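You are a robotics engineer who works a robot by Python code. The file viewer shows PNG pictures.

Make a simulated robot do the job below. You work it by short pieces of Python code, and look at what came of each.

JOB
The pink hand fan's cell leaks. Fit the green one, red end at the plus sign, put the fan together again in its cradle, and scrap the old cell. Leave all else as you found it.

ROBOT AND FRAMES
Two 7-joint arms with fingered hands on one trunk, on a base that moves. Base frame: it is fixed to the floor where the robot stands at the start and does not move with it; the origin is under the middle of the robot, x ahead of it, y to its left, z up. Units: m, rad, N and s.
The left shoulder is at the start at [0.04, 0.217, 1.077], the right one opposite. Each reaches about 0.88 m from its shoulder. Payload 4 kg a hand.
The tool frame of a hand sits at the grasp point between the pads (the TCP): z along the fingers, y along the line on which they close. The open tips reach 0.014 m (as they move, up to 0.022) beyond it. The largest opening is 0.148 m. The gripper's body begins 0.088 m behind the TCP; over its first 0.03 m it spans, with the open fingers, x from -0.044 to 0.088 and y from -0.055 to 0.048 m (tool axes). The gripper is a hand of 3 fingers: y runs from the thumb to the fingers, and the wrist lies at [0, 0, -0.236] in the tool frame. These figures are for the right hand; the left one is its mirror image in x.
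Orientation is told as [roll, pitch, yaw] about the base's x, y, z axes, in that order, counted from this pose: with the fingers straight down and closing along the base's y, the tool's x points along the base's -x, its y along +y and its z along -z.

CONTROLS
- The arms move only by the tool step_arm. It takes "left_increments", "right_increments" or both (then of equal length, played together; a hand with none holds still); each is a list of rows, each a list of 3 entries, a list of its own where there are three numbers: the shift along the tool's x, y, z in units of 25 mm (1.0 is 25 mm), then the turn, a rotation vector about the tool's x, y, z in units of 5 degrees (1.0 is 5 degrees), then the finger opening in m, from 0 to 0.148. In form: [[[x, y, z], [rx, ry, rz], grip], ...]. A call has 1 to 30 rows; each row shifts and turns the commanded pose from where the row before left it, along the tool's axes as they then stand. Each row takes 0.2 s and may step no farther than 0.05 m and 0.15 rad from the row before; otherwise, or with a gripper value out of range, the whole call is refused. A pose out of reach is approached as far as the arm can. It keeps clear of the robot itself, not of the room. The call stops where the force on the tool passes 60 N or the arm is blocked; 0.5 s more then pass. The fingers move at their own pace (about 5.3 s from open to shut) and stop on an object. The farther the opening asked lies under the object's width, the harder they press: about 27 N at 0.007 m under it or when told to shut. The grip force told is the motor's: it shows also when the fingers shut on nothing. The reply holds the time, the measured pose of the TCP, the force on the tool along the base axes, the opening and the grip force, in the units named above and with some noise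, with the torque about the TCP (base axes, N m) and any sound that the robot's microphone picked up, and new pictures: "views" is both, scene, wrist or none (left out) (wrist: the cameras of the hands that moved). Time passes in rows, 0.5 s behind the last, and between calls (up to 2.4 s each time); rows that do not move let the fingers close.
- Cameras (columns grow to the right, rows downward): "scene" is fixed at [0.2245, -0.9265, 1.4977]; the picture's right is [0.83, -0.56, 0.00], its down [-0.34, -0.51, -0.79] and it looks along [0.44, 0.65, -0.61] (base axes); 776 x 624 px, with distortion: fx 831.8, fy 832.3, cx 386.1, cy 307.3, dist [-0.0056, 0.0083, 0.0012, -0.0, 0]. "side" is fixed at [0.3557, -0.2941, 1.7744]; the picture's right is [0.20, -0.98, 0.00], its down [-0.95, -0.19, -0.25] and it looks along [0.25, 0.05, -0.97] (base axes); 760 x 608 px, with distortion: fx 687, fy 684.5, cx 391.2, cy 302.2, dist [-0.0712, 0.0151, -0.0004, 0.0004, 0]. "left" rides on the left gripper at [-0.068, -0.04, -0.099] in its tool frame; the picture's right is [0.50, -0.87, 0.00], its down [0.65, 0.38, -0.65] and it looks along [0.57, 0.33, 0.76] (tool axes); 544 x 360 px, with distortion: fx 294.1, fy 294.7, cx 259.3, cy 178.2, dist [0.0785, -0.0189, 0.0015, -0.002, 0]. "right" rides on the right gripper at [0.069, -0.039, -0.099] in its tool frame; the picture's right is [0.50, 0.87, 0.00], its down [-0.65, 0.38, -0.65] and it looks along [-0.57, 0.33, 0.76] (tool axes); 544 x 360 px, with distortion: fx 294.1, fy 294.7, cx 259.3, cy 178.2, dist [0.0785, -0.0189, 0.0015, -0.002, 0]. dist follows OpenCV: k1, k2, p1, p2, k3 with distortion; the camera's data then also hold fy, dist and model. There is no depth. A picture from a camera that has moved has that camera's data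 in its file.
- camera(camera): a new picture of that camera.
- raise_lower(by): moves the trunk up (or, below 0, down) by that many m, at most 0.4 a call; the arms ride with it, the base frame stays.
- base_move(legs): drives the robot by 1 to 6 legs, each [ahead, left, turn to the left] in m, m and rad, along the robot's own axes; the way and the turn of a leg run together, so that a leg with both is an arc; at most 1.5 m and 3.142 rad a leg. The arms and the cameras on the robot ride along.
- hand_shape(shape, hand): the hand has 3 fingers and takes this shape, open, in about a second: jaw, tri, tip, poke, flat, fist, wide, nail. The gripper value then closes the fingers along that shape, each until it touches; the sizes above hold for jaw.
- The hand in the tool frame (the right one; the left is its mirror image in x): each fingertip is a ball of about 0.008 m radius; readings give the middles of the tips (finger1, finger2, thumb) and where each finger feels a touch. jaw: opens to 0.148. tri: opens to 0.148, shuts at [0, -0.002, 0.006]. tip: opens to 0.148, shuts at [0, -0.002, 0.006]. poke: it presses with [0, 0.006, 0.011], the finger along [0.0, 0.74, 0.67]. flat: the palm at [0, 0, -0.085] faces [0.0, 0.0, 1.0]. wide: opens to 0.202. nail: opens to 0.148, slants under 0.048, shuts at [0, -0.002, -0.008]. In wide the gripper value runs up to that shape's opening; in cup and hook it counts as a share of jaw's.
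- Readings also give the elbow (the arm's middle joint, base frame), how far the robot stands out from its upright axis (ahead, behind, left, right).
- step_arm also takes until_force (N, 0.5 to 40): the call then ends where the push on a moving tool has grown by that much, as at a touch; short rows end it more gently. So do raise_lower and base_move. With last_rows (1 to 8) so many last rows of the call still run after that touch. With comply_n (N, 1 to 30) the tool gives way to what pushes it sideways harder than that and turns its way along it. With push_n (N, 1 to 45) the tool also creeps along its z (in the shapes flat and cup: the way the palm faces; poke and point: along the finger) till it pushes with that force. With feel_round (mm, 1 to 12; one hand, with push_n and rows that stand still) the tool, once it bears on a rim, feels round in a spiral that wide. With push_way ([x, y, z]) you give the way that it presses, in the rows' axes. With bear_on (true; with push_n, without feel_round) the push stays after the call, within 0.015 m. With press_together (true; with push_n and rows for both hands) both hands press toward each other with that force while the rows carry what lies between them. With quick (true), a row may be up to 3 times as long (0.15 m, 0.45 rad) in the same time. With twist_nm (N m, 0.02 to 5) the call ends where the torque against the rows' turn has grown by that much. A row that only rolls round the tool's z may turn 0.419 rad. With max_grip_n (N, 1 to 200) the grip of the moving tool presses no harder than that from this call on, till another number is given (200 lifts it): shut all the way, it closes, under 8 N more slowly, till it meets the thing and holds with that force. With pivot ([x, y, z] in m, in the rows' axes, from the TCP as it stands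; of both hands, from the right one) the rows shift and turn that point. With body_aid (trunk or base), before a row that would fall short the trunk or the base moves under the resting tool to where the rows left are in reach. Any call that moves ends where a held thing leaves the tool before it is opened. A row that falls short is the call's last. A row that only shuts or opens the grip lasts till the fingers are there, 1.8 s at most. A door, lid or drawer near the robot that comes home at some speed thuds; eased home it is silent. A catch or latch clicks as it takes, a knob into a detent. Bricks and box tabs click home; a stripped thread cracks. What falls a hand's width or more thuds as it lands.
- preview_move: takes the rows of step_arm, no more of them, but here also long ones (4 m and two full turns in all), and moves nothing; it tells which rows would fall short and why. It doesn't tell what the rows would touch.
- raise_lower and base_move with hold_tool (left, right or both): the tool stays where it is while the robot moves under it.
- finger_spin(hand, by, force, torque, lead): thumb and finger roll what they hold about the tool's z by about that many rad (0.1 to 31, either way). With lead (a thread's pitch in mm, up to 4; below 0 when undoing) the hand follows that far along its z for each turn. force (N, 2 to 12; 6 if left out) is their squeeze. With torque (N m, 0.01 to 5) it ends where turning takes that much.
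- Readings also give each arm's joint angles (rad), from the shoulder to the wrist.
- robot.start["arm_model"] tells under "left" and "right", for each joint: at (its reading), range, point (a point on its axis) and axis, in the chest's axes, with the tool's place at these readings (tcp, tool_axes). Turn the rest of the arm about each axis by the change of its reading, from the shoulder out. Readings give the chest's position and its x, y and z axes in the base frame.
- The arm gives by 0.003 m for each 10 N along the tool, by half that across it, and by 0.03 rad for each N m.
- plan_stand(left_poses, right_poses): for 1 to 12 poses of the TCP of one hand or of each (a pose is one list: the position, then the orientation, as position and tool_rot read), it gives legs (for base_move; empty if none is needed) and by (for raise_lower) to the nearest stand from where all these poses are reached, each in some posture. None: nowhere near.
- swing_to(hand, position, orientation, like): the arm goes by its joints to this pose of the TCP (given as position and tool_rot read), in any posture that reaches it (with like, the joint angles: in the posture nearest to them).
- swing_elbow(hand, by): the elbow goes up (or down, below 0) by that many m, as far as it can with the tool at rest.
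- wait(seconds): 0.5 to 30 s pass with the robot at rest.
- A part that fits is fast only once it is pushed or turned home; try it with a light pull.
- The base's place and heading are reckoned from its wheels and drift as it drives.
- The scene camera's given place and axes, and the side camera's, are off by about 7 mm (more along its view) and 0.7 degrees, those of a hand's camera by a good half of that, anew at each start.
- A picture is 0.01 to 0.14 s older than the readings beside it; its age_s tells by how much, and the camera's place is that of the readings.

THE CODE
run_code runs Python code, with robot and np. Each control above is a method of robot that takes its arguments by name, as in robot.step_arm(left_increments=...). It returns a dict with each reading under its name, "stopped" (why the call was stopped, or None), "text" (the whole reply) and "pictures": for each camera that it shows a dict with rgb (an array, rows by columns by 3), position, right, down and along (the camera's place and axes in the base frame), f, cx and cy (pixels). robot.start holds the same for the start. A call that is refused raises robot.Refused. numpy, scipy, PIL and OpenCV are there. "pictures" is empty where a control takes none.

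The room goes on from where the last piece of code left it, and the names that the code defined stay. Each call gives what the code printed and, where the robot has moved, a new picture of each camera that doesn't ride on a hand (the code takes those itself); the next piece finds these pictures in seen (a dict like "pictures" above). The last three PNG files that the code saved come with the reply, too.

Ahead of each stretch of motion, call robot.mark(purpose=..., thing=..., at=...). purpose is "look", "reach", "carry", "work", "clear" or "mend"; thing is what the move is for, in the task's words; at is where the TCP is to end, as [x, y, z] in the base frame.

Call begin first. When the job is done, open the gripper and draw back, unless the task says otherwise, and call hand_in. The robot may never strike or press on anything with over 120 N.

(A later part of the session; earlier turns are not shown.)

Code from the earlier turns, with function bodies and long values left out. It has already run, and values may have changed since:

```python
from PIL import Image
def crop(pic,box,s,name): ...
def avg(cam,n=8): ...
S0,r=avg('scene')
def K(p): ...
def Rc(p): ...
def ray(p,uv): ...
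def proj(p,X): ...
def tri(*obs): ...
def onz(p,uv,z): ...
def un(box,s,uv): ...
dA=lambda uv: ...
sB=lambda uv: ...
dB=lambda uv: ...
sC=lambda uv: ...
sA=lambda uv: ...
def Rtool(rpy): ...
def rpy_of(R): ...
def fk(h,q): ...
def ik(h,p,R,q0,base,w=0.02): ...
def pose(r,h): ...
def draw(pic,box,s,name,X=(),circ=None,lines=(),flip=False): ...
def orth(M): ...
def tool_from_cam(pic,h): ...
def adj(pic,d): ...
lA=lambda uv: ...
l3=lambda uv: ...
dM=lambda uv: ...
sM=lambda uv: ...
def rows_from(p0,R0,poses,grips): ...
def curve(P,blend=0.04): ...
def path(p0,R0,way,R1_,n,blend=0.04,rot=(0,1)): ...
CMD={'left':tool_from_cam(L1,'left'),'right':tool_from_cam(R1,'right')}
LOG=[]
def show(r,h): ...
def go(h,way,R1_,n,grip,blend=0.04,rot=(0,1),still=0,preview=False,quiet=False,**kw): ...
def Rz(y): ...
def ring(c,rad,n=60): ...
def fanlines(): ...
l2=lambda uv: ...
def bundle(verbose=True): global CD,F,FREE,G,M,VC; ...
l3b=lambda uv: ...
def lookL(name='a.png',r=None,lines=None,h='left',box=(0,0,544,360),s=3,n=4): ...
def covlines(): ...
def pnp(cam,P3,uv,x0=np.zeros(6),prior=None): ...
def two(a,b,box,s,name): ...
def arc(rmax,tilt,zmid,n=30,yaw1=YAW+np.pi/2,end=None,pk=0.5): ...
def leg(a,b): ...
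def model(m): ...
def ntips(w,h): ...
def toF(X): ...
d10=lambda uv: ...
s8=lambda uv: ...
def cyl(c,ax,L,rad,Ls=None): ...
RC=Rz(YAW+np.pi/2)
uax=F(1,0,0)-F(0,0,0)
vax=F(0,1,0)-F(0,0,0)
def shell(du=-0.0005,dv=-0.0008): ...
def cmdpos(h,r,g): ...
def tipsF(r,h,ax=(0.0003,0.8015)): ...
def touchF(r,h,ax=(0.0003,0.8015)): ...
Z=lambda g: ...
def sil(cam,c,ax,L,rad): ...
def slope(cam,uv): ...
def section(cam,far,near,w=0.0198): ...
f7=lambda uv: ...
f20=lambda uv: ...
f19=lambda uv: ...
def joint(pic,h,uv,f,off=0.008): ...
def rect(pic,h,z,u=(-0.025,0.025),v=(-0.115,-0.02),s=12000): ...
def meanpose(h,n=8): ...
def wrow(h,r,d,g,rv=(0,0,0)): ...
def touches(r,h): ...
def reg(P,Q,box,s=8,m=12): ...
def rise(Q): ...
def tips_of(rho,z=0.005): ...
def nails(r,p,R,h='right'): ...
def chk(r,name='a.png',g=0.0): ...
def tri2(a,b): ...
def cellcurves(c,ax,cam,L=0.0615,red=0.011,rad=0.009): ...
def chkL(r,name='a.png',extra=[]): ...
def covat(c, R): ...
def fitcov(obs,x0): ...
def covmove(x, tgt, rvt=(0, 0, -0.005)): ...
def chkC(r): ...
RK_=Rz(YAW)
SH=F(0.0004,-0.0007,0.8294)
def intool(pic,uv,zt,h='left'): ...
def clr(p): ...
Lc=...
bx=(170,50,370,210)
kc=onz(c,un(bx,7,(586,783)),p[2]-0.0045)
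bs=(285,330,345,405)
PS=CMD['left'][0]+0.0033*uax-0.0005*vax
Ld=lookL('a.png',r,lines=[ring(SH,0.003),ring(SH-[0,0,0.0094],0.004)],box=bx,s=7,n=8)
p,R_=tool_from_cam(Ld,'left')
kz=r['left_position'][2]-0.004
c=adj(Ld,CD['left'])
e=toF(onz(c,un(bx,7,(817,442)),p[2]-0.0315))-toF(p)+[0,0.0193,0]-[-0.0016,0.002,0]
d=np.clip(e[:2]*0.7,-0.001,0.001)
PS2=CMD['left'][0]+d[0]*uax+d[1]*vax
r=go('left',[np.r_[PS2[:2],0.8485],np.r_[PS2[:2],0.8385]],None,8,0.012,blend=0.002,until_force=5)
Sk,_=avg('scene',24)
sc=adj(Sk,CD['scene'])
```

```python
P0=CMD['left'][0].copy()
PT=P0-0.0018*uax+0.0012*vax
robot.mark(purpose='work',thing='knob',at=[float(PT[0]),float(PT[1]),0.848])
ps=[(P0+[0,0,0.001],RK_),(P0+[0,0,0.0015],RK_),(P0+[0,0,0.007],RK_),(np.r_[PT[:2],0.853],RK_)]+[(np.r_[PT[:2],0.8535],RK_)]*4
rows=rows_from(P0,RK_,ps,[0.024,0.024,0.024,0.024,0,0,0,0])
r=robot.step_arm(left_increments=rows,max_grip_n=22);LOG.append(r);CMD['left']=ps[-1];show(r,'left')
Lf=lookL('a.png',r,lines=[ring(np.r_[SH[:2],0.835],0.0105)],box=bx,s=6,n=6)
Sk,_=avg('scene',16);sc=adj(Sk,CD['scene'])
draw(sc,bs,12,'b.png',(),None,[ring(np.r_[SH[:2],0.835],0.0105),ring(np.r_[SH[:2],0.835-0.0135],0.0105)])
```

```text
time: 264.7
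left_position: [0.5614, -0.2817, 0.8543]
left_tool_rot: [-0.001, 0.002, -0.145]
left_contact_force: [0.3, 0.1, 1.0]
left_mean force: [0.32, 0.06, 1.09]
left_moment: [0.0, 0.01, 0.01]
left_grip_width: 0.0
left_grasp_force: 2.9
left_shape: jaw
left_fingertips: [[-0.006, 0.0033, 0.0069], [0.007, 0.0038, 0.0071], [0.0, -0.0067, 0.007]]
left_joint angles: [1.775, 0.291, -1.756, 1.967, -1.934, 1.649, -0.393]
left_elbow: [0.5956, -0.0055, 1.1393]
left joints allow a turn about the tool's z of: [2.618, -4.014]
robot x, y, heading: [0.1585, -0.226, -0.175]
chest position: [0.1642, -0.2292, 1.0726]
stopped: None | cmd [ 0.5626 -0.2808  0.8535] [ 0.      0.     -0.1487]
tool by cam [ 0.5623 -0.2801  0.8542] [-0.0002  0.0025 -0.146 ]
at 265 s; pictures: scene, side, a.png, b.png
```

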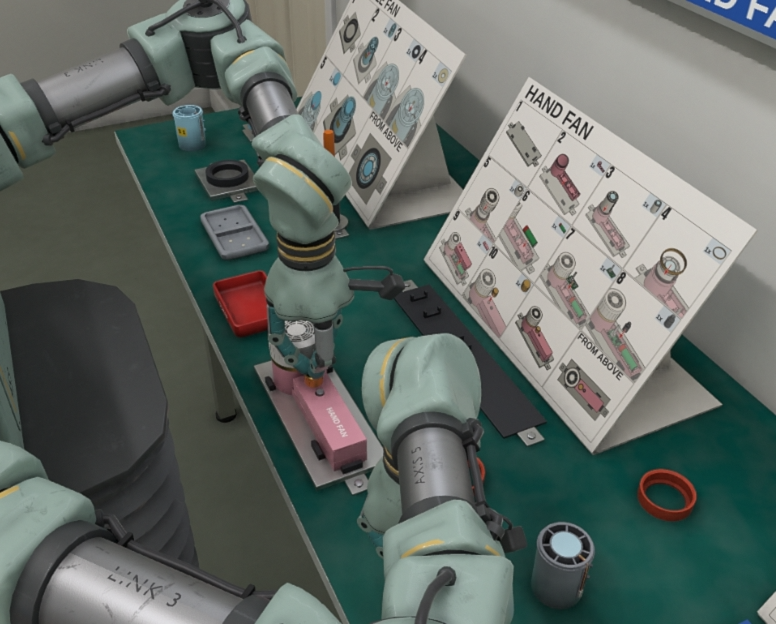

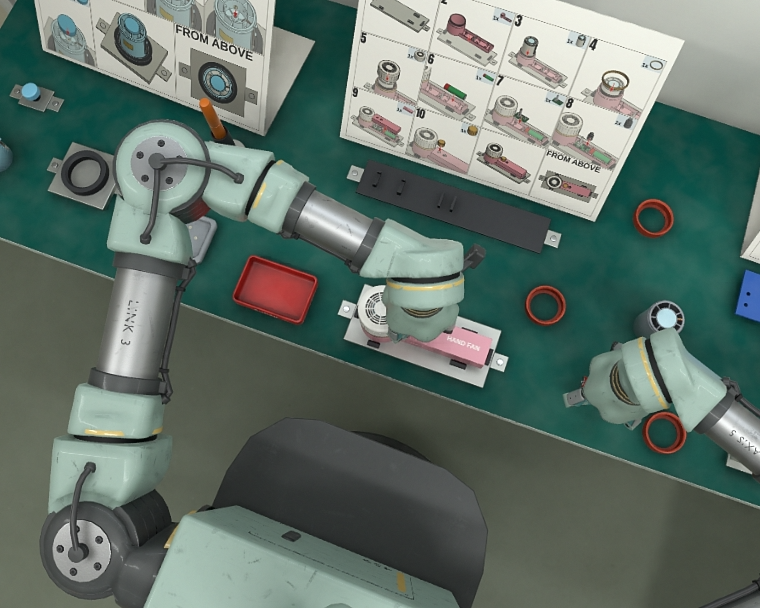

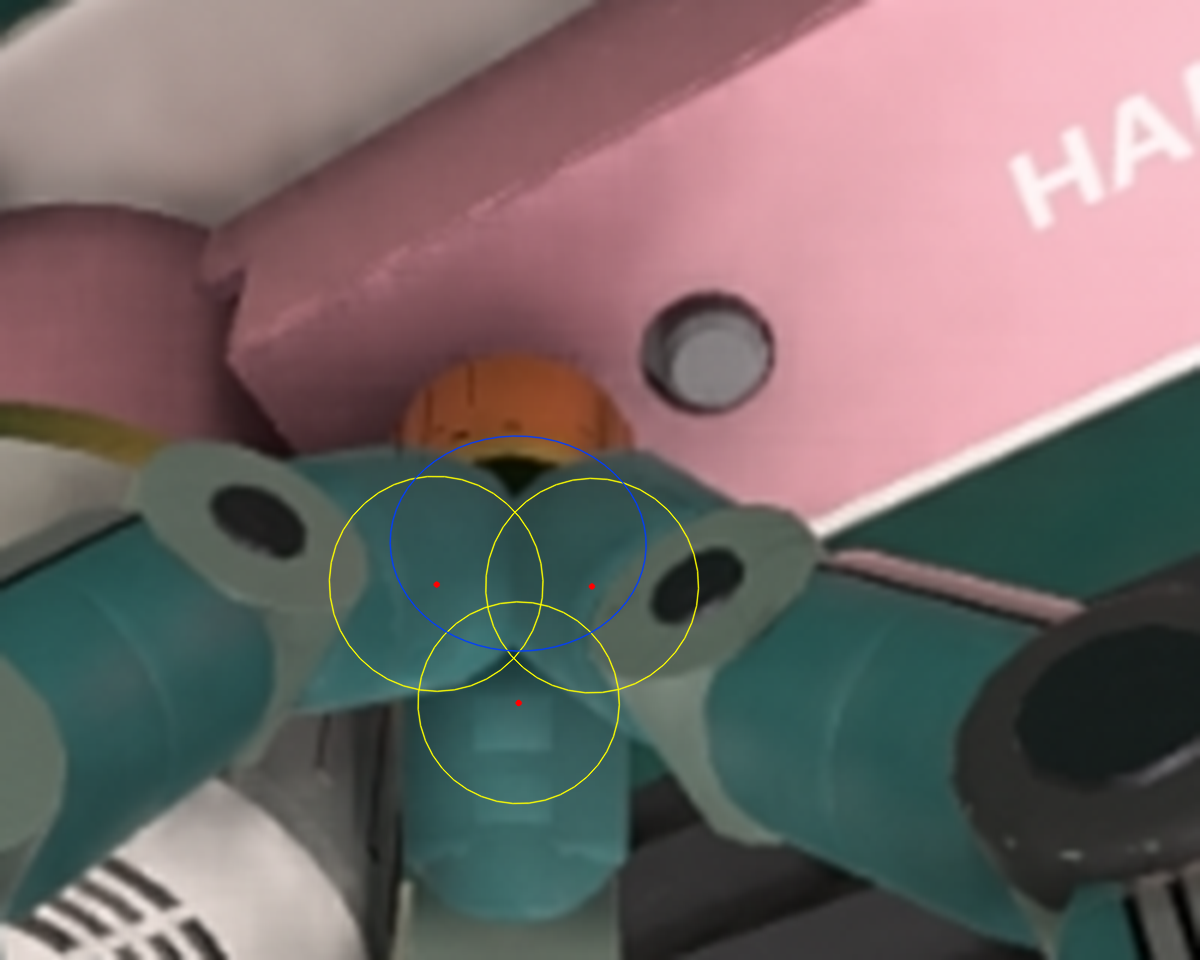

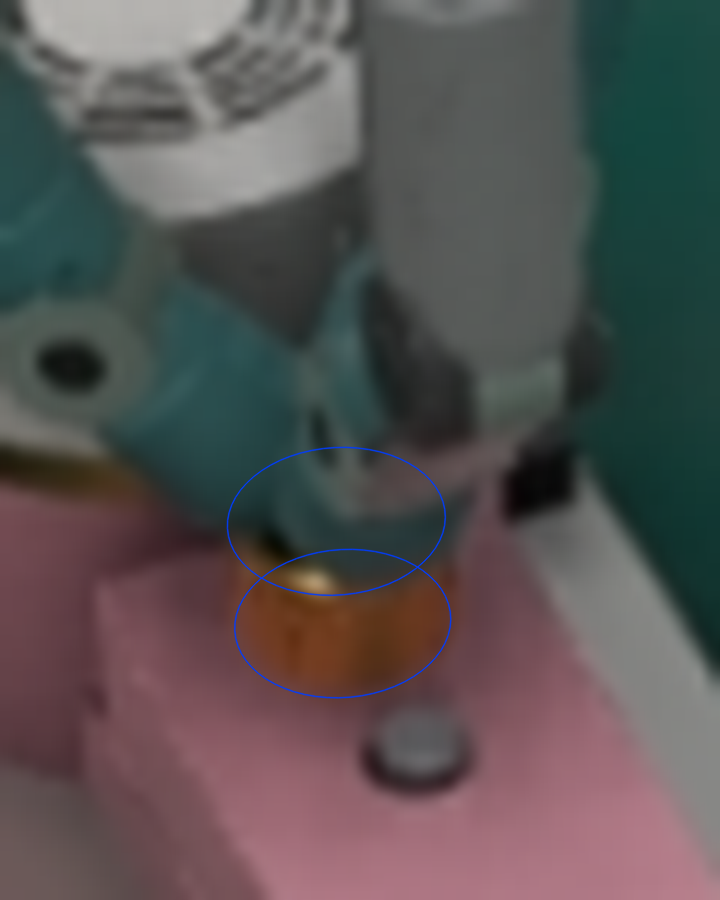

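```python
r=robot.step_arm(left_increments=[Z(0.0)]*7,push_n=15);LOG.append(r);show(r,'left')
Lg=lookL('a.png',r,lines=[ring(np.r_[SH[:2],0.835],0.0105)],box=bx,s=6,n=6)
Sk2,_=avg('scene',16)
ims=[np.array(Image.fromarray(q['rgb']).crop((295,360,335,405)).resize((480,540),Image.LANCZOS)) for q in (S0,Sk,Sk2)]
Image.fromarray(np.hstack(ims)).save('b.png')
```

```text
time: 266.7
left_position: [0.5609, -0.2809, 0.8519]
left_tool_rot: [-0.001, 0.0, -0.146]
left_contact_force: [1.2, 1.8, 13.3]
left_mean force: [0.61, 1.37, 11.92]
left_moment: [0.03, 0.0, -0.02]
left_grip_width: 0.0
left_grasp_force: 15.5
left_shape: jaw
left_fingertips: [[-0.006, 0.0024, 0.0055], [0.0058, 0.0028, 0.0062], [-0.0008, -0.0059, 0.0066]]
left_joint angles: [1.77, 0.29, -1.759, 1.967, -1.941, 1.646, -0.389]
left_elbow: [0.5948, -0.0055, 1.139]
left joints allow a turn about the tool's z of: [2.618, -4.014]
robot x, y, heading: [0.1585, -0.226, -0.175]
chest position: [0.1633, -0.2279, 1.073]
heard: snap
stopped: None | cmd [ 0.5626 -0.2808  0.8535] [ 0.      0.     -0.1487]
tool by cam [ 0.5617 -0.281   0.8527] [-0.0008  0.0012 -0.1445]
at 267 s; pictures: scene, side, a.png, b.png
```

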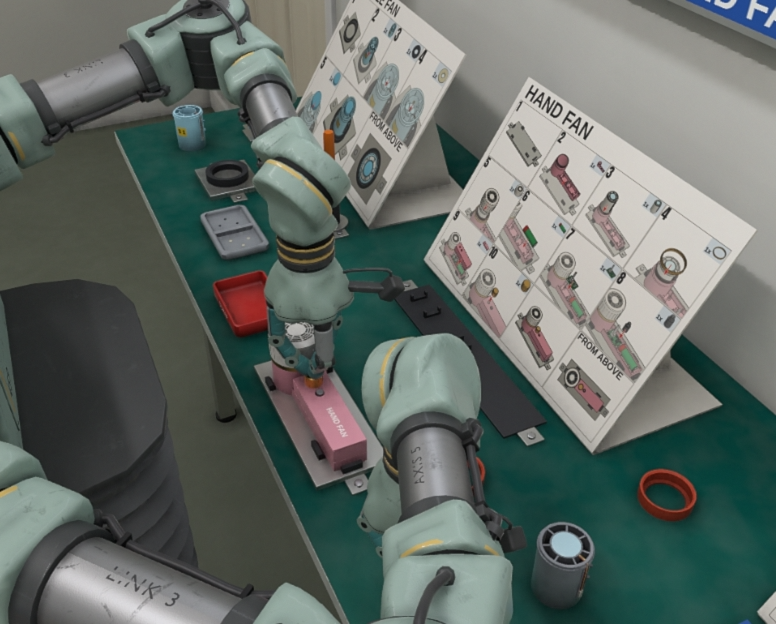

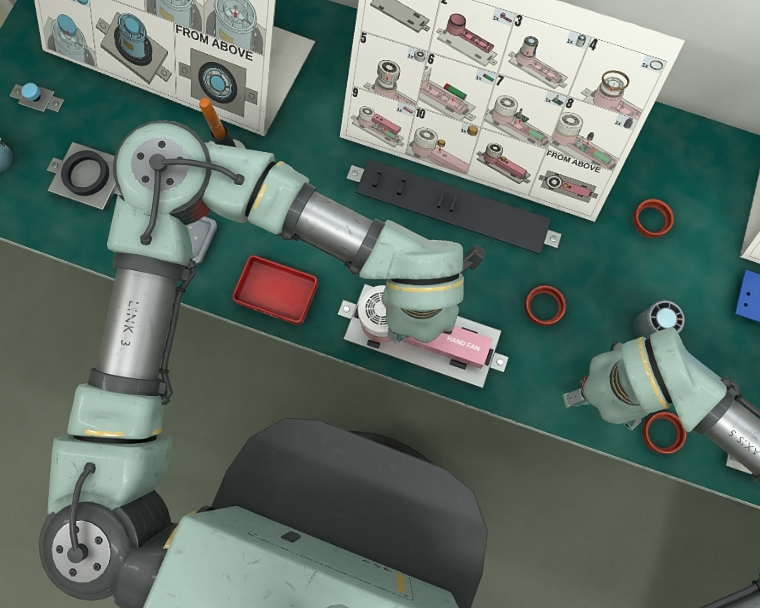

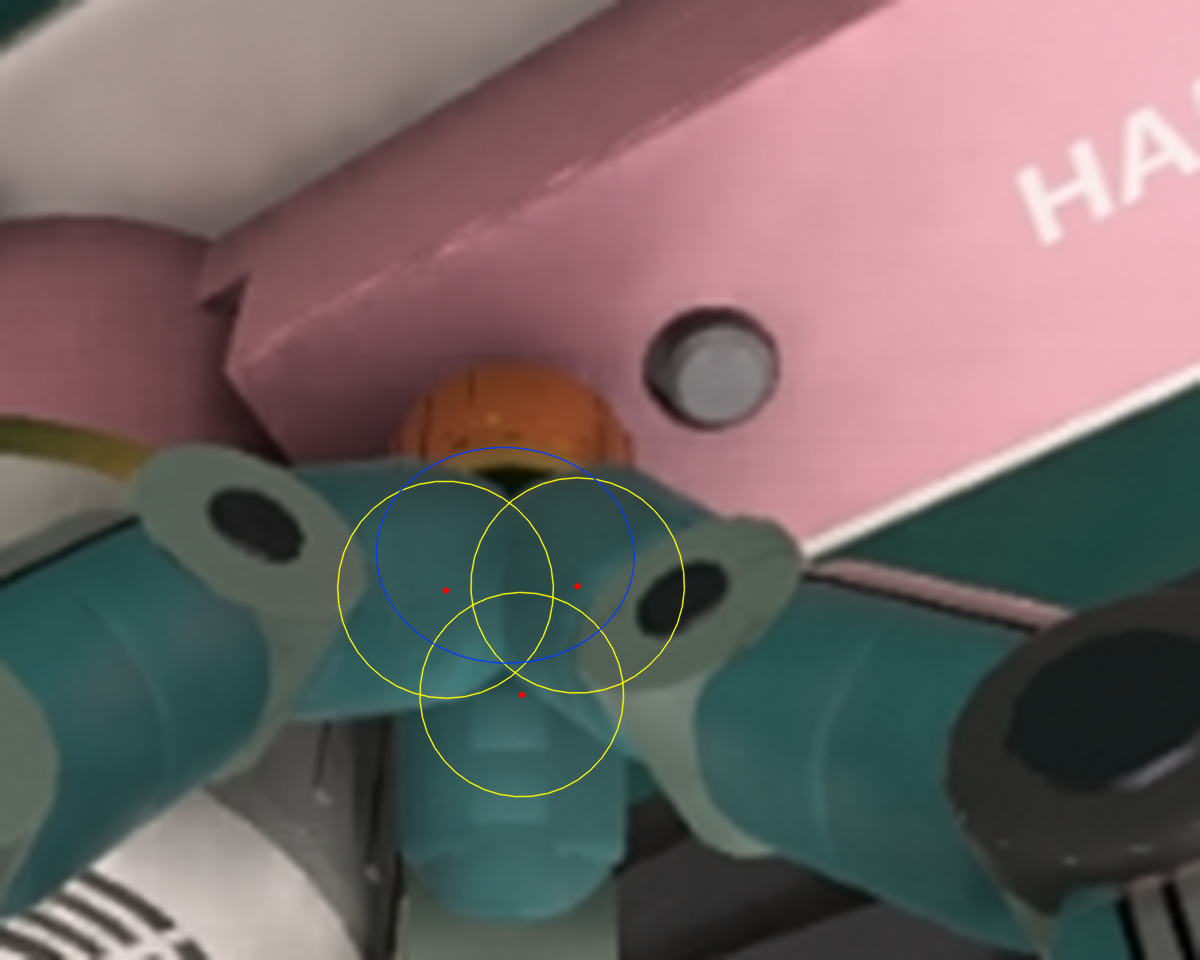

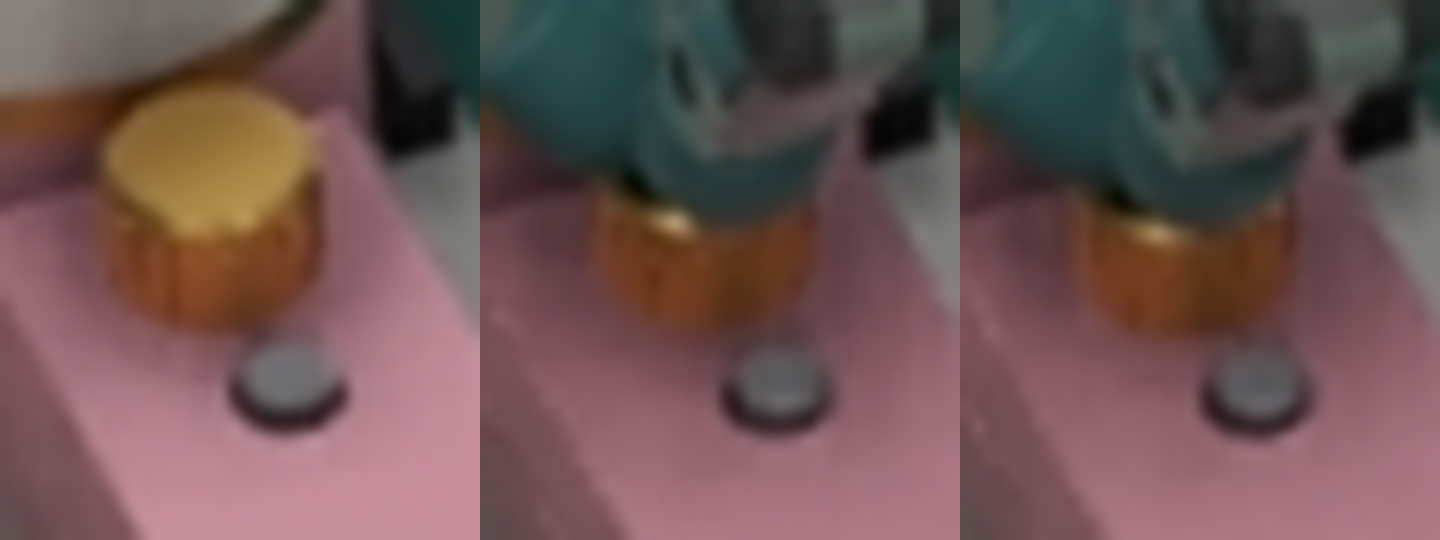

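```python
print(robot.start['text'])
CMD['left']=(cmdpos('left',r,0.0),RK_);print(CMD['left'][0])
print(cmdpos('right',r,0.0),r['right_position'],r['right_tool_rot'],r['right_grip_width'],r['right_fingertips'])
Dk,_=avg('side',12)
crop(Dk,(220,240,340,340),9,'a.png');crop(Sk2,(195,255,315,355),9,'b.png')
Rr_,_=avg('right',4);crop(Rr_,(100,40,440,300),3.5,'c.png')
```

```text
time: 0.0
left_position: [0.5261, -0.0467, 1.0151]
left_tool_rot: [0.0, 0.001, 0.001]
left_contact_force: [0.3, -0.1, -0.1]
left_moment: [-0.02, 0.01, 0.02]
left_grip_width: 0.1478
left_grasp_force: 0.1
left_shape: jaw
left_fingertips: [[-0.0709, 0.0412, 0.0067], [0.0712, 0.0405, 0.0064], [0.0, -0.082, 0.0055]]
left_joint angles: [2.021, 0.01, -1.754, 1.143, -1.731, 1.957, -1.11]
left_elbow: [0.3688, 0.1904, 1.2304]
right_position: [0.164, -0.5885, 0.9736]
right_tool_rot: [-0.001, 0.001, 0.001]
right_contact_force: [0.3, -0.3, 0.4]
right_moment: [0.0, 0.03, 0.02]
right_grip_width: 0.1478
right_grasp_force: 0.1
right_shape: jaw
right_fingertips: [[0.0716, 0.0409, 0.0058], [-0.0719, 0.0409, 0.0062], [-0.0002, -0.0817, 0.0057]]
right_joint angles: [1.789, 0.419, 1.208, 1.976, 0.531, 2.157, -1.635]
right_elbow: [0.3526, -0.3879, 1.1587]
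trunk travel left (down, up): [-0.247, 0.259]
robot x, y, heading: [0.0029, -0.0008, 0.001]
stands out: [0.621, 0.276, 0.276, 0.679]
chest position: [0.0045, -0.0024, 1.0757]
chest axes: [[1.0, 0.0, -0.0043], [0.0, 1.0, 0.002], [0.0043, -0.002, 1.0]]
[ 0.561  -0.2807  0.8461]
[ 0.5139 -0.5467  0.8153] [0.5155, -0.5474, 0.8145] [0.0, -0.003, 1.419] 0.0113 [[0.007, 0.0056, -0.0084], [-0.0049, 0.0058, -0.0084], [0.0, -0.0232, -0.0072]]
at 267 s; pictures: scene, side, a.png, b.png, c.png
```

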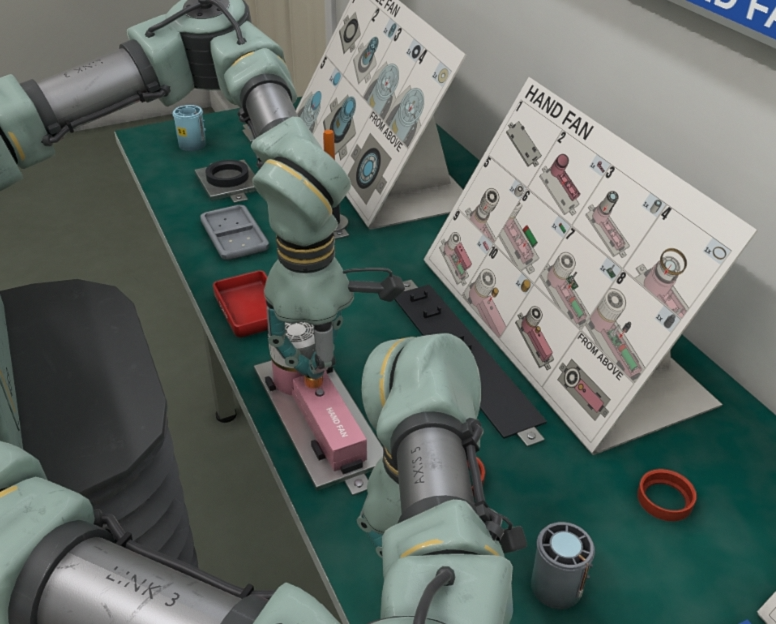

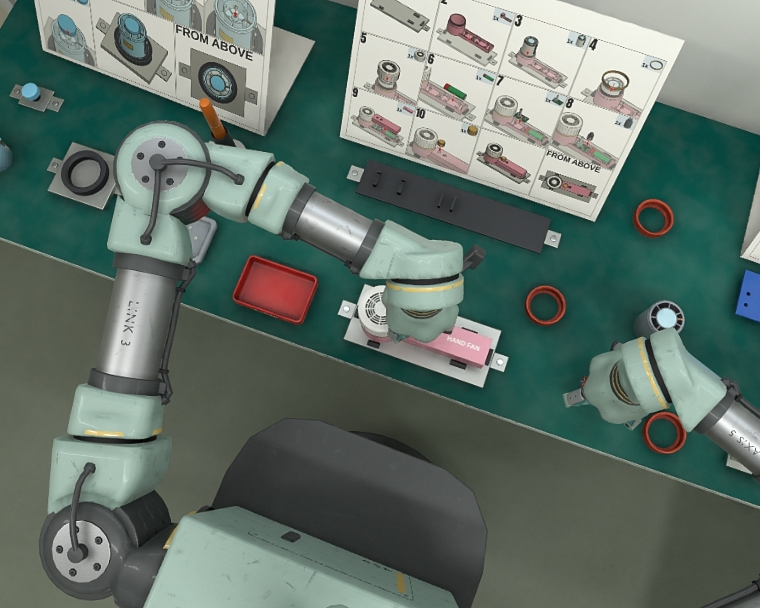

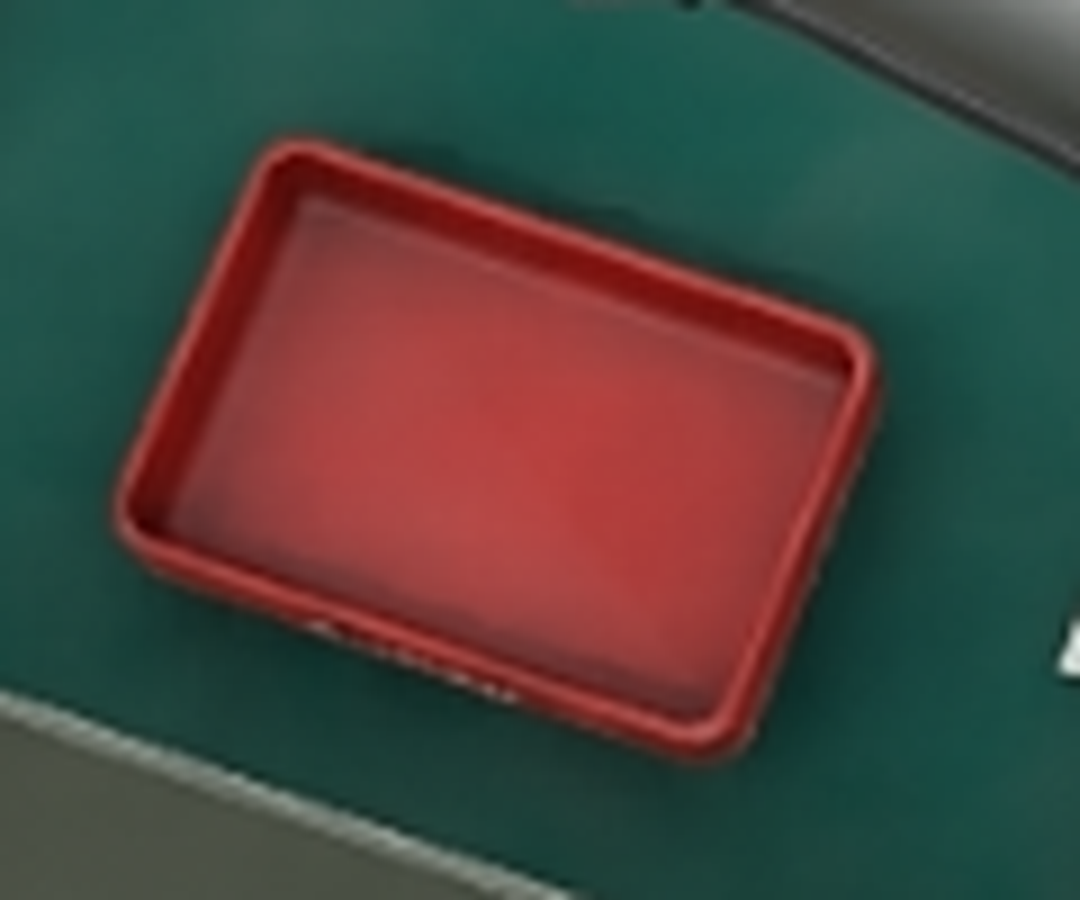

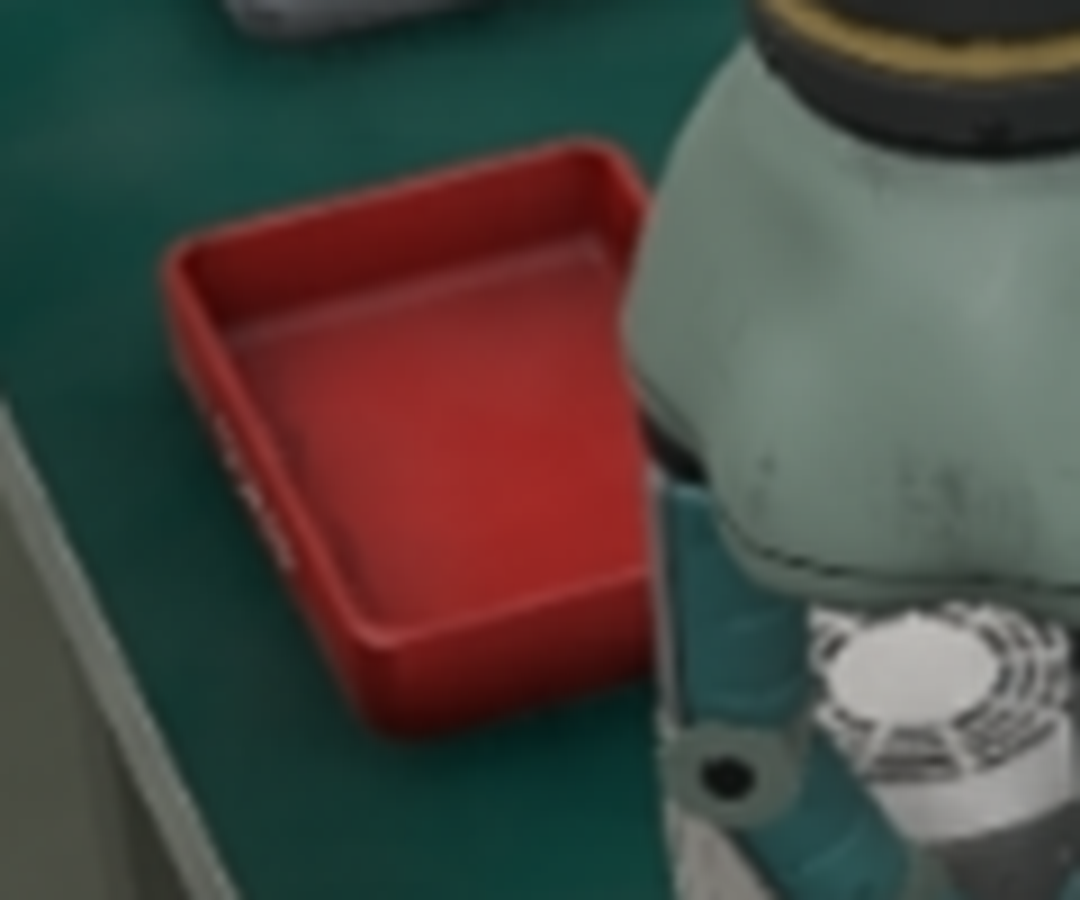

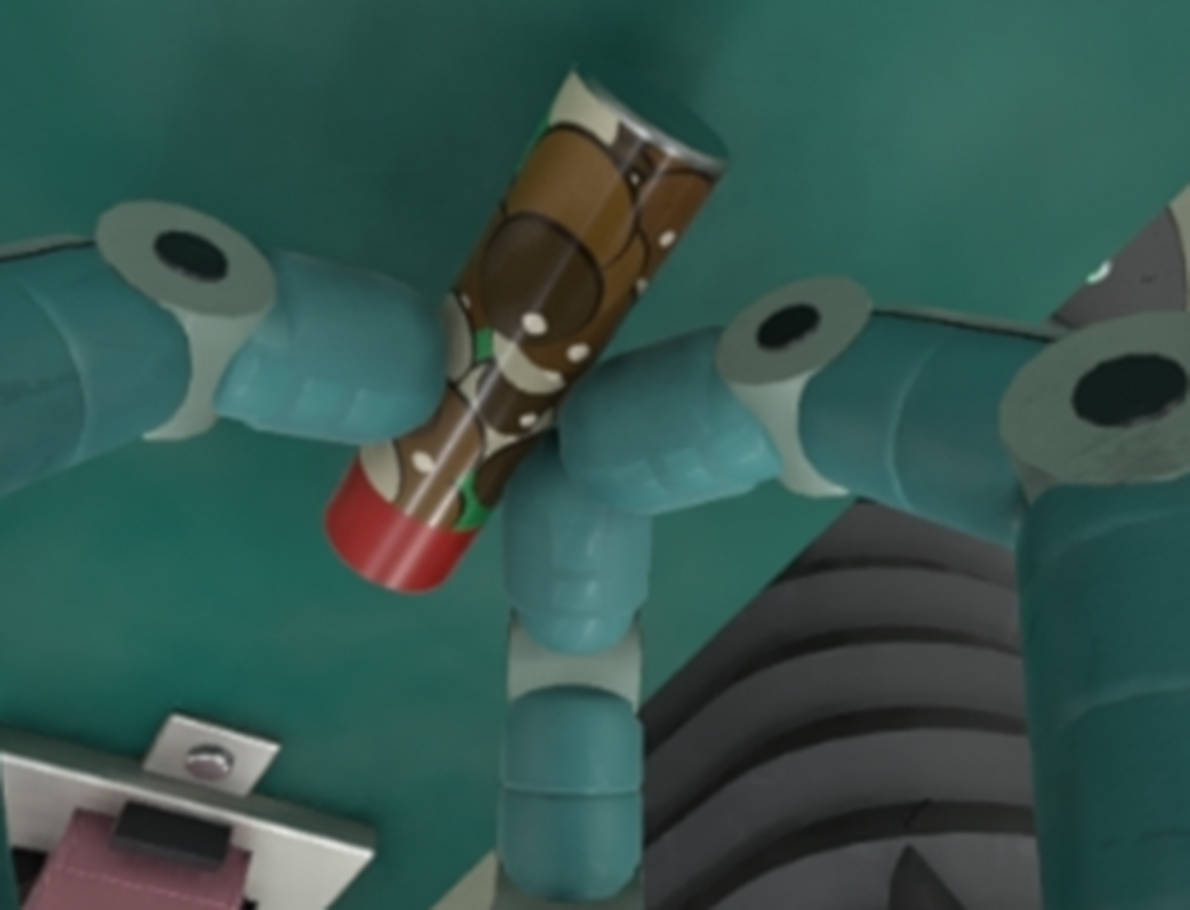

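```python
sd=adj(Dk,CD['side']);sc=adj(Sk2,CD['scene'])
b1=(220,240,340,340);b2=(195,255,315,355)
for a,b in (((283,152),(600,148)),((127,525),(177,258)),((717,730),(375,638))):
    o=tri((sd,un(b1,9,a)),(sc,un(b2,9,b)));print(o)
for a,b in (((310,197),(595,245)),):
    o=tri((sd,un(b1,9,a)),(sc,un(b2,9,b)));print('floor',o)
# edges
ed={'far':[(340,157),(800,305)],'near':[(170,560),(660,728)],'left':[(250,200),(135,480)],'right':[(850,400),(740,690)]}
for k,v in ed.items():print(k,[toF(onz(sd,un(b1,9,q),0.803)) for q in v])
pr,Rq=tool_from_cam(Rr_,'right');cr=adj(Rr_,CD['right'])
def onpl(uv,n,d):
    a=Rq.T@(np.array(cr['position'])-pr); b=Rq.T@(onz(cr,uv,0.7)-pr)-a; n=np.array(n)
    return a+b*(d-a@n)/(b@n)
bb=(100,40,440,300)
print('thumb knuckle',onpl(un(bb,3.5,(190,255)),[1,0,0],0.009),onpl(un(bb,3.5,(103,218)),[1,0,0],0.009))
print('f1 knuckle',onpl(un(bb,3.5,(790,328)),[0.5,-0.866,0],0.008),onpl(un(bb,3.5,(862,287)),[0.5,-0.866,0],0.008),onpl(un(bb,3.5,(1145,388)),[0.5,-0.866,0],0.010))
print('cell ends',onpl(un(bb,3.5,(650,115)),[0,0,1],-0.002),onpl(un(bb,3.5,(385,550)),[0,0,1],-0.002))
for q in LOG:
    if q['right_shape']=='nail' and q['right_grasp_force']<1: print(q['right_grip_width'],q['right_fingertips'])
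```

```text
(array([ 0.6236, -0.0202,  0.7998]), [np.float64(0.4), np.float64(0.4)])
(array([ 0.5562, -0.0103,  0.7996]), [np.float64(0.2), np.float64(0.2)])
(array([ 0.5409, -0.1128,  0.8009]), [np.float64(0.5), np.float64(0.5)])
floor (array([ 0.6208, -0.0219,  0.7831]), [np.float64(0.1), np.float64(0.1)])
far [array([0.0251, 0.2546, 0.803 ]), array([0.0268, 0.1738, 0.803 ])]
near [array([-0.0477,  0.2546,  0.803 ]), array([-0.0469,  0.1693,  0.803 ])]
left [array([0.0132, 0.2658, 0.803 ]), array([-0.0372,  0.2652,  0.803 ])]
right [array([0.0145, 0.1603, 0.803 ]), array([-0.0367,  0.1595,  0.803 ])]
thumb knuckle [ 0.009  -0.0425 -0.0161] [ 0.009  -0.0497 -0.0166]
f1 knuckle [ 0.0299  0.008  -0.0159] [ 0.0361  0.0116 -0.0146] [ 0.0488  0.0166 -0.0422]
cell ends [ 0.0358 -0.0106 -0.002 ] [-0.0297 -0.0087 -0.002 ]
0.0383 [[0.0241, 0.0143, -0.0071], [-0.0248, 0.0127, -0.0082], [-0.0003, -0.0284, -0.0082]]
0.1407 [[0.0708, 0.0412, 0.0057], [-0.0695, 0.0413, 0.0057], [0.0004, -0.081, 0.0055]]
0.0349 [[0.0216, 0.0127, -0.0081], [-0.0213, 0.0119, -0.0078], [0.0003, -0.0253, -0.0074]]
at 267 s; pictures: none, as the robot has not moved
```

```python
CMD['right']=(cmdpos('right',r,0.0),RC)
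LEND=F(-0.06,0.47,0.98); TR=F(-0.021,0.212,0.7955)
n=22
pl=path(CMD['left'][0],RK_,[F(0,-0.004,0.92),F(-0.02,0.12,0.96),LEND],RK_,n,0.03)
prr=path(CMD['right'][0],RC,[F(0.02,-0.22,0.875),F(0.055,-0.05,0.90),F(0.05,0.09,0.90),F(-0.021,0.212,0.875),np.r_[TR[:2],0.83]],RC,n,0.05)
prr=[CMD['right']]*2+prr; pl=pl+[pl[-1]]*2
gl=[0,0,0,0]+[0.148]*(len(pl)-4)
rl=rows_from(CMD['left'][0],RK_,pl,gl); rr=rows_from(CMD['right'][0],RC,prr,[0.0]*len(prr))
for a,b in zip(pl,prr):print(np.round(toF(a[0]),3),np.round(toF(b[0]),3),round(np.linalg.norm(a[0]-b[0]),3))
o=robot.preview_move(left_increments=rl,right_increments=rr);print(o['text'])
o=robot.preview_move(left_increments=rl+[Z(0.148)],right_increments=rr+[[[0,0,1.4],[0,0,0],0.0]]);print(o['text'])
```

```text
[ 0.001 -0.002  0.853] [-0.007 -0.272  0.815] 0.273
[ 0.    -0.003  0.868] [-0.007 -0.272  0.815] 0.275
[ 0.    -0.003  0.89 ] [-0.004 -0.267  0.821] 0.273
[-0.001  0.005  0.917] [ 0.001 -0.258  0.831] 0.276
[-0.005  0.029  0.931] [ 0.008 -0.244  0.847] 0.286
[-0.01   0.056  0.94 ] [ 0.017 -0.222  0.865] 0.289
[-0.014  0.084  0.948] [ 0.025 -0.195  0.877] 0.29
[-0.018  0.111  0.956] [ 0.031 -0.166  0.883] 0.291
[-0.022  0.14   0.961] [ 0.037 -0.137  0.887] 0.293
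[-0.026  0.168  0.963] [ 0.043 -0.108  0.891] 0.294
[-0.029  0.197  0.964] [ 0.049 -0.079  0.895] 0.295
[-0.032  0.226  0.966] [ 0.052 -0.049  0.898] 0.295
[-0.035  0.254  0.968] [ 0.053 -0.019  0.9  ] 0.296
[-0.039  0.283  0.969] [0.053 0.011 0.9  ] 0.295
[-0.042  0.312  0.971] [0.052 0.041 0.9  ] 0.295
[-0.045  0.341  0.973] [0.048 0.071 0.899] 0.295
[-0.049  0.369  0.974] [0.041 0.1   0.897] 0.294
[-0.052  0.398  0.976] [0.028 0.127 0.892] 0.295
[-0.055  0.427  0.978] [0.014 0.153 0.887] 0.297
[-0.058  0.448  0.979] [-0.001  0.178  0.882] 0.293
[-0.059  0.463  0.98 ] [-0.015  0.202  0.871] 0.286
[-0.06  0.47  0.98] [-0.021  0.212  0.853] 0.29
[-0.06  0.47  0.98] [-0.021  0.212  0.838] 0.297
[-0.06  0.47  0.98] [-0.021  0.212  0.83 ] 0.301
every row is in reach
left fingertips at the last pose, as now bent (base frame): [[0.577, 0.197, 0.973], [0.565, 0.199, 0.973], [0.57, 0.189, 0.973]]
right fingertips at the last pose, as now bent (base frame): [[0.567, -0.072, 0.839], [0.568, -0.06, 0.839], [0.596, -0.07, 0.837]]
every row is in reach
left fingertips at the last pose, as now bent (base frame): [[0.577, 0.197, 0.973], [0.565, 0.199, 0.973], [0.57, 0.189, 0.973]]
right fingertips at the last pose, as now bent (base frame): [[0.567, -0.072, 0.804], [0.569, -0.06, 0.804], [0.596, -0.07, 0.802]]
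at 267 s; pictures: scene, side
```

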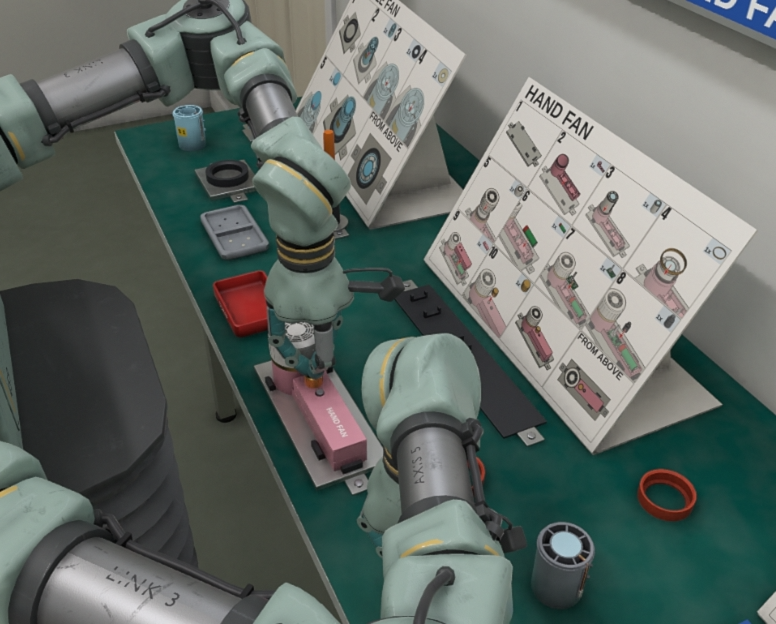

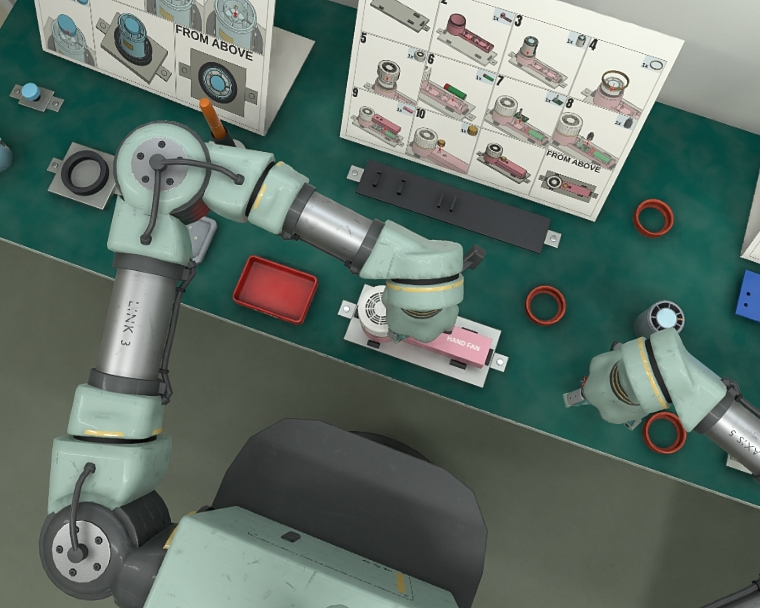

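```python
robot.mark(purpose='carry',thing='old cell',at=[float(x) for x in TR])
r=robot.step_arm(left_increments=rl,right_increments=rr);LOG.append(r);print(r['text']);print(r['stopped'])
if not r['stopped']:
    CMD['left']=pl[-1];CMD['right']=prr[-1]
rim=[F(u,v,0.801) for u,v in ((-0.0473,0.16),(0.026,0.16),(0.026,0.2655),(-0.0473,0.2655),(-0.0473,0.16))]
Rt=lookL('a.png',r,lines=[rim],h='right',s=2.5)
```

```text
time: 272.7
left_position: [0.5707, 0.1967, 0.9775]
left_tool_rot: [0.003, -0.001, -0.145]
left_contact_force: [-0.2, 0.5, -0.3]
left_moment: [-0.01, 0.0, -0.02]
left_grip_width: 0.1475
left_grasp_force: 0.0
left_shape: jaw
left_fingertips: [[-0.0713, 0.0412, 0.0069], [0.0714, 0.0403, 0.0063], [0.0002, -0.0824, 0.0054]]
left_joint angles: [2.482, 1.487, -2.063, 1.948, -2.334, 2.499, -2.044]
left_elbow: [0.345, 0.3297, 1.1122]
right_position: [0.5724, -0.0669, 0.8295]
right_tool_rot: [0.0, -0.001, 1.419]
right_contact_force: [-0.7, -0.2, -0.3]
right_moment: [0.01, 0.01, -0.02]
right_grip_width: 0.0113
right_grasp_force: 13.8
right_shape: nail
right_fingertips: [[0.007, 0.0056, -0.0084], [-0.0049, 0.0058, -0.0084], [0.0, -0.0232, -0.0072]]
right_touch: [-, -, [0.0008, -0.0184, -0.0026]]
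right_joint angles: [1.583, -0.38, -1.613, 1.272, -2.136, 1.85, 1.044]
right_elbow: [0.5105, -0.3445, 1.0765]
left joints allow a turn about the tool's z of: [1.047, -5.061]
right joints allow a turn about the tool's z of: [2.269, -4.014]
trunk travel left (down, up): [-0.244, 0.262]
robot x, y, heading: [0.1585, -0.226, -0.175]
stands out: [0.454, 0.276, 0.648, 0.285]
chest position: [0.1622, -0.2244, 1.0758]
chest axes: [[0.9849, -0.1731, -0.0035], [0.173, 0.9849, -0.0031], [0.004, 0.0025, 1.0]]
None
tool by cam [ 0.5737 -0.0672  0.8298] [0.0007 0.0001 1.4199]
at 273 s; pictures: scene, side, a.png
```

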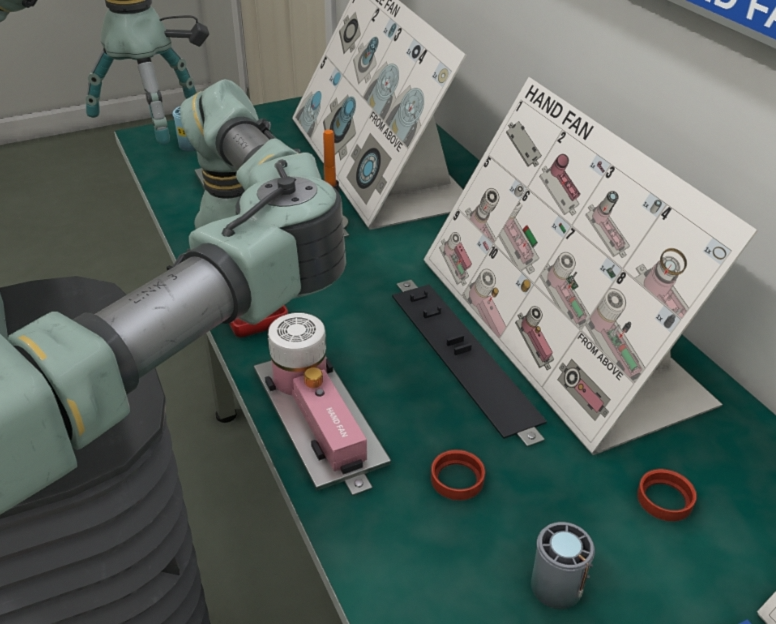

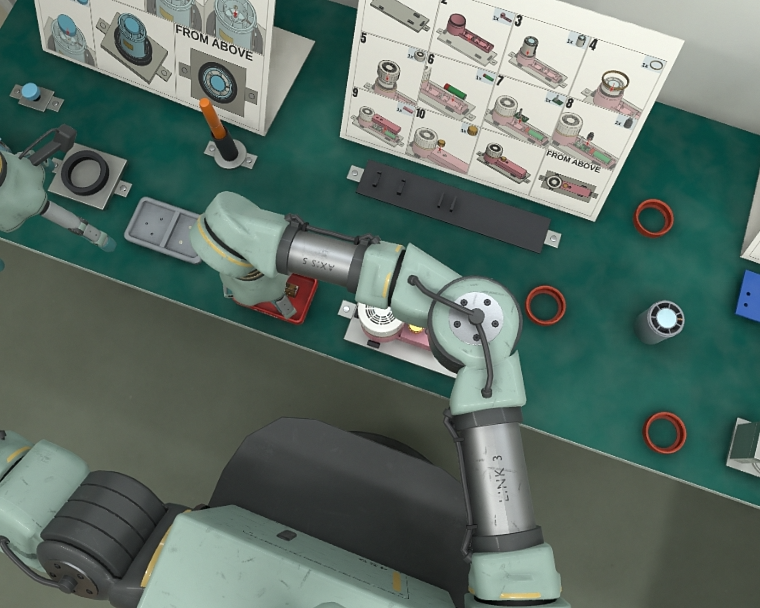

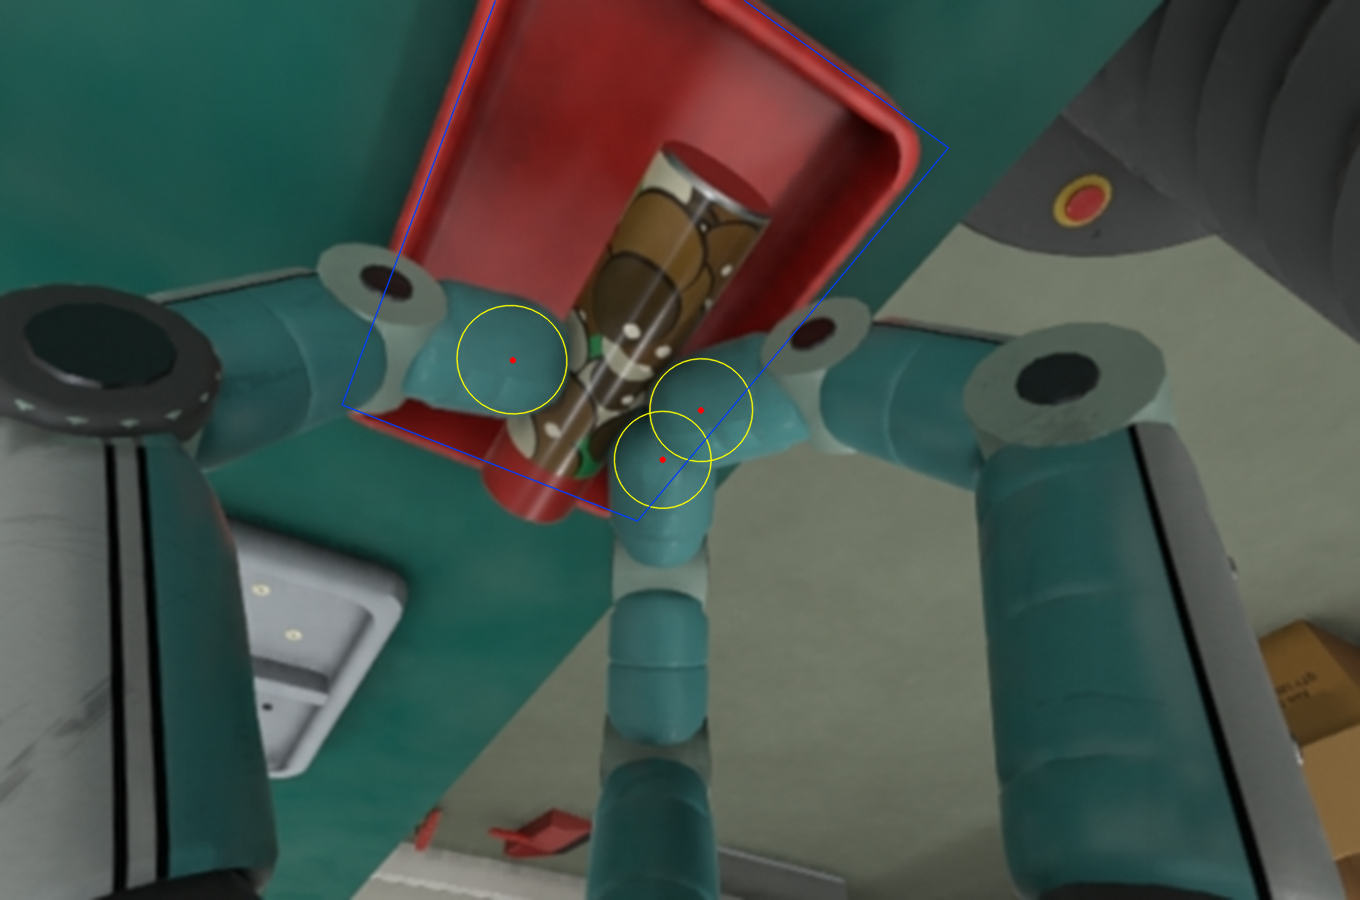

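```python
TR2=np.r_[TR[:2],0.7965]
r=go('right',[TR2],None,6,0.0,until_force=3)
Rt=lookL('a.png',r,lines=[rim],h='right',s=2.5)
Sk3,_=avg('scene',12)
two(S0,Sk3,(245,300,405,500),4.5,'b.png')
```

```text
time: 274.6
right_position: [0.5746, -0.0686, 0.7962]
right_tool_rot: [0.0, -0.001, 1.419]
right_contact_force: [0.1, -0.2, -0.2]
right_moment: [0.0, 0.0, 0.01]
right_grip_width: 0.0113
right_grasp_force: 14.3
right_shape: nail
right_fingertips: [[0.007, 0.0056, -0.0084], [-0.0049, 0.0058, -0.0084], [0.0, -0.0232, -0.0072]]
right_touch: [-, -, [0.0013, -0.0184, -0.0016]]
right_joint angles: [1.518, -0.38, -1.655, 1.258, -2.162, 1.801, 1.059]
right_elbow: [0.5111, -0.3425, 1.0567]
right joints allow a turn about the tool's z of: [2.269, -4.014]
robot x, y, heading: [0.1585, -0.226, -0.175]
chest position: [0.1622, -0.2243, 1.0758]
stopped: None | cmd [ 0.5714 -0.0658  0.7965] [0.     0.     1.4221]
tool by cam [ 0.5748 -0.0676  0.7953] [-0.0017  0.0015  1.4205]
at 275 s; pictures: scene, side, a.png, b.png
```

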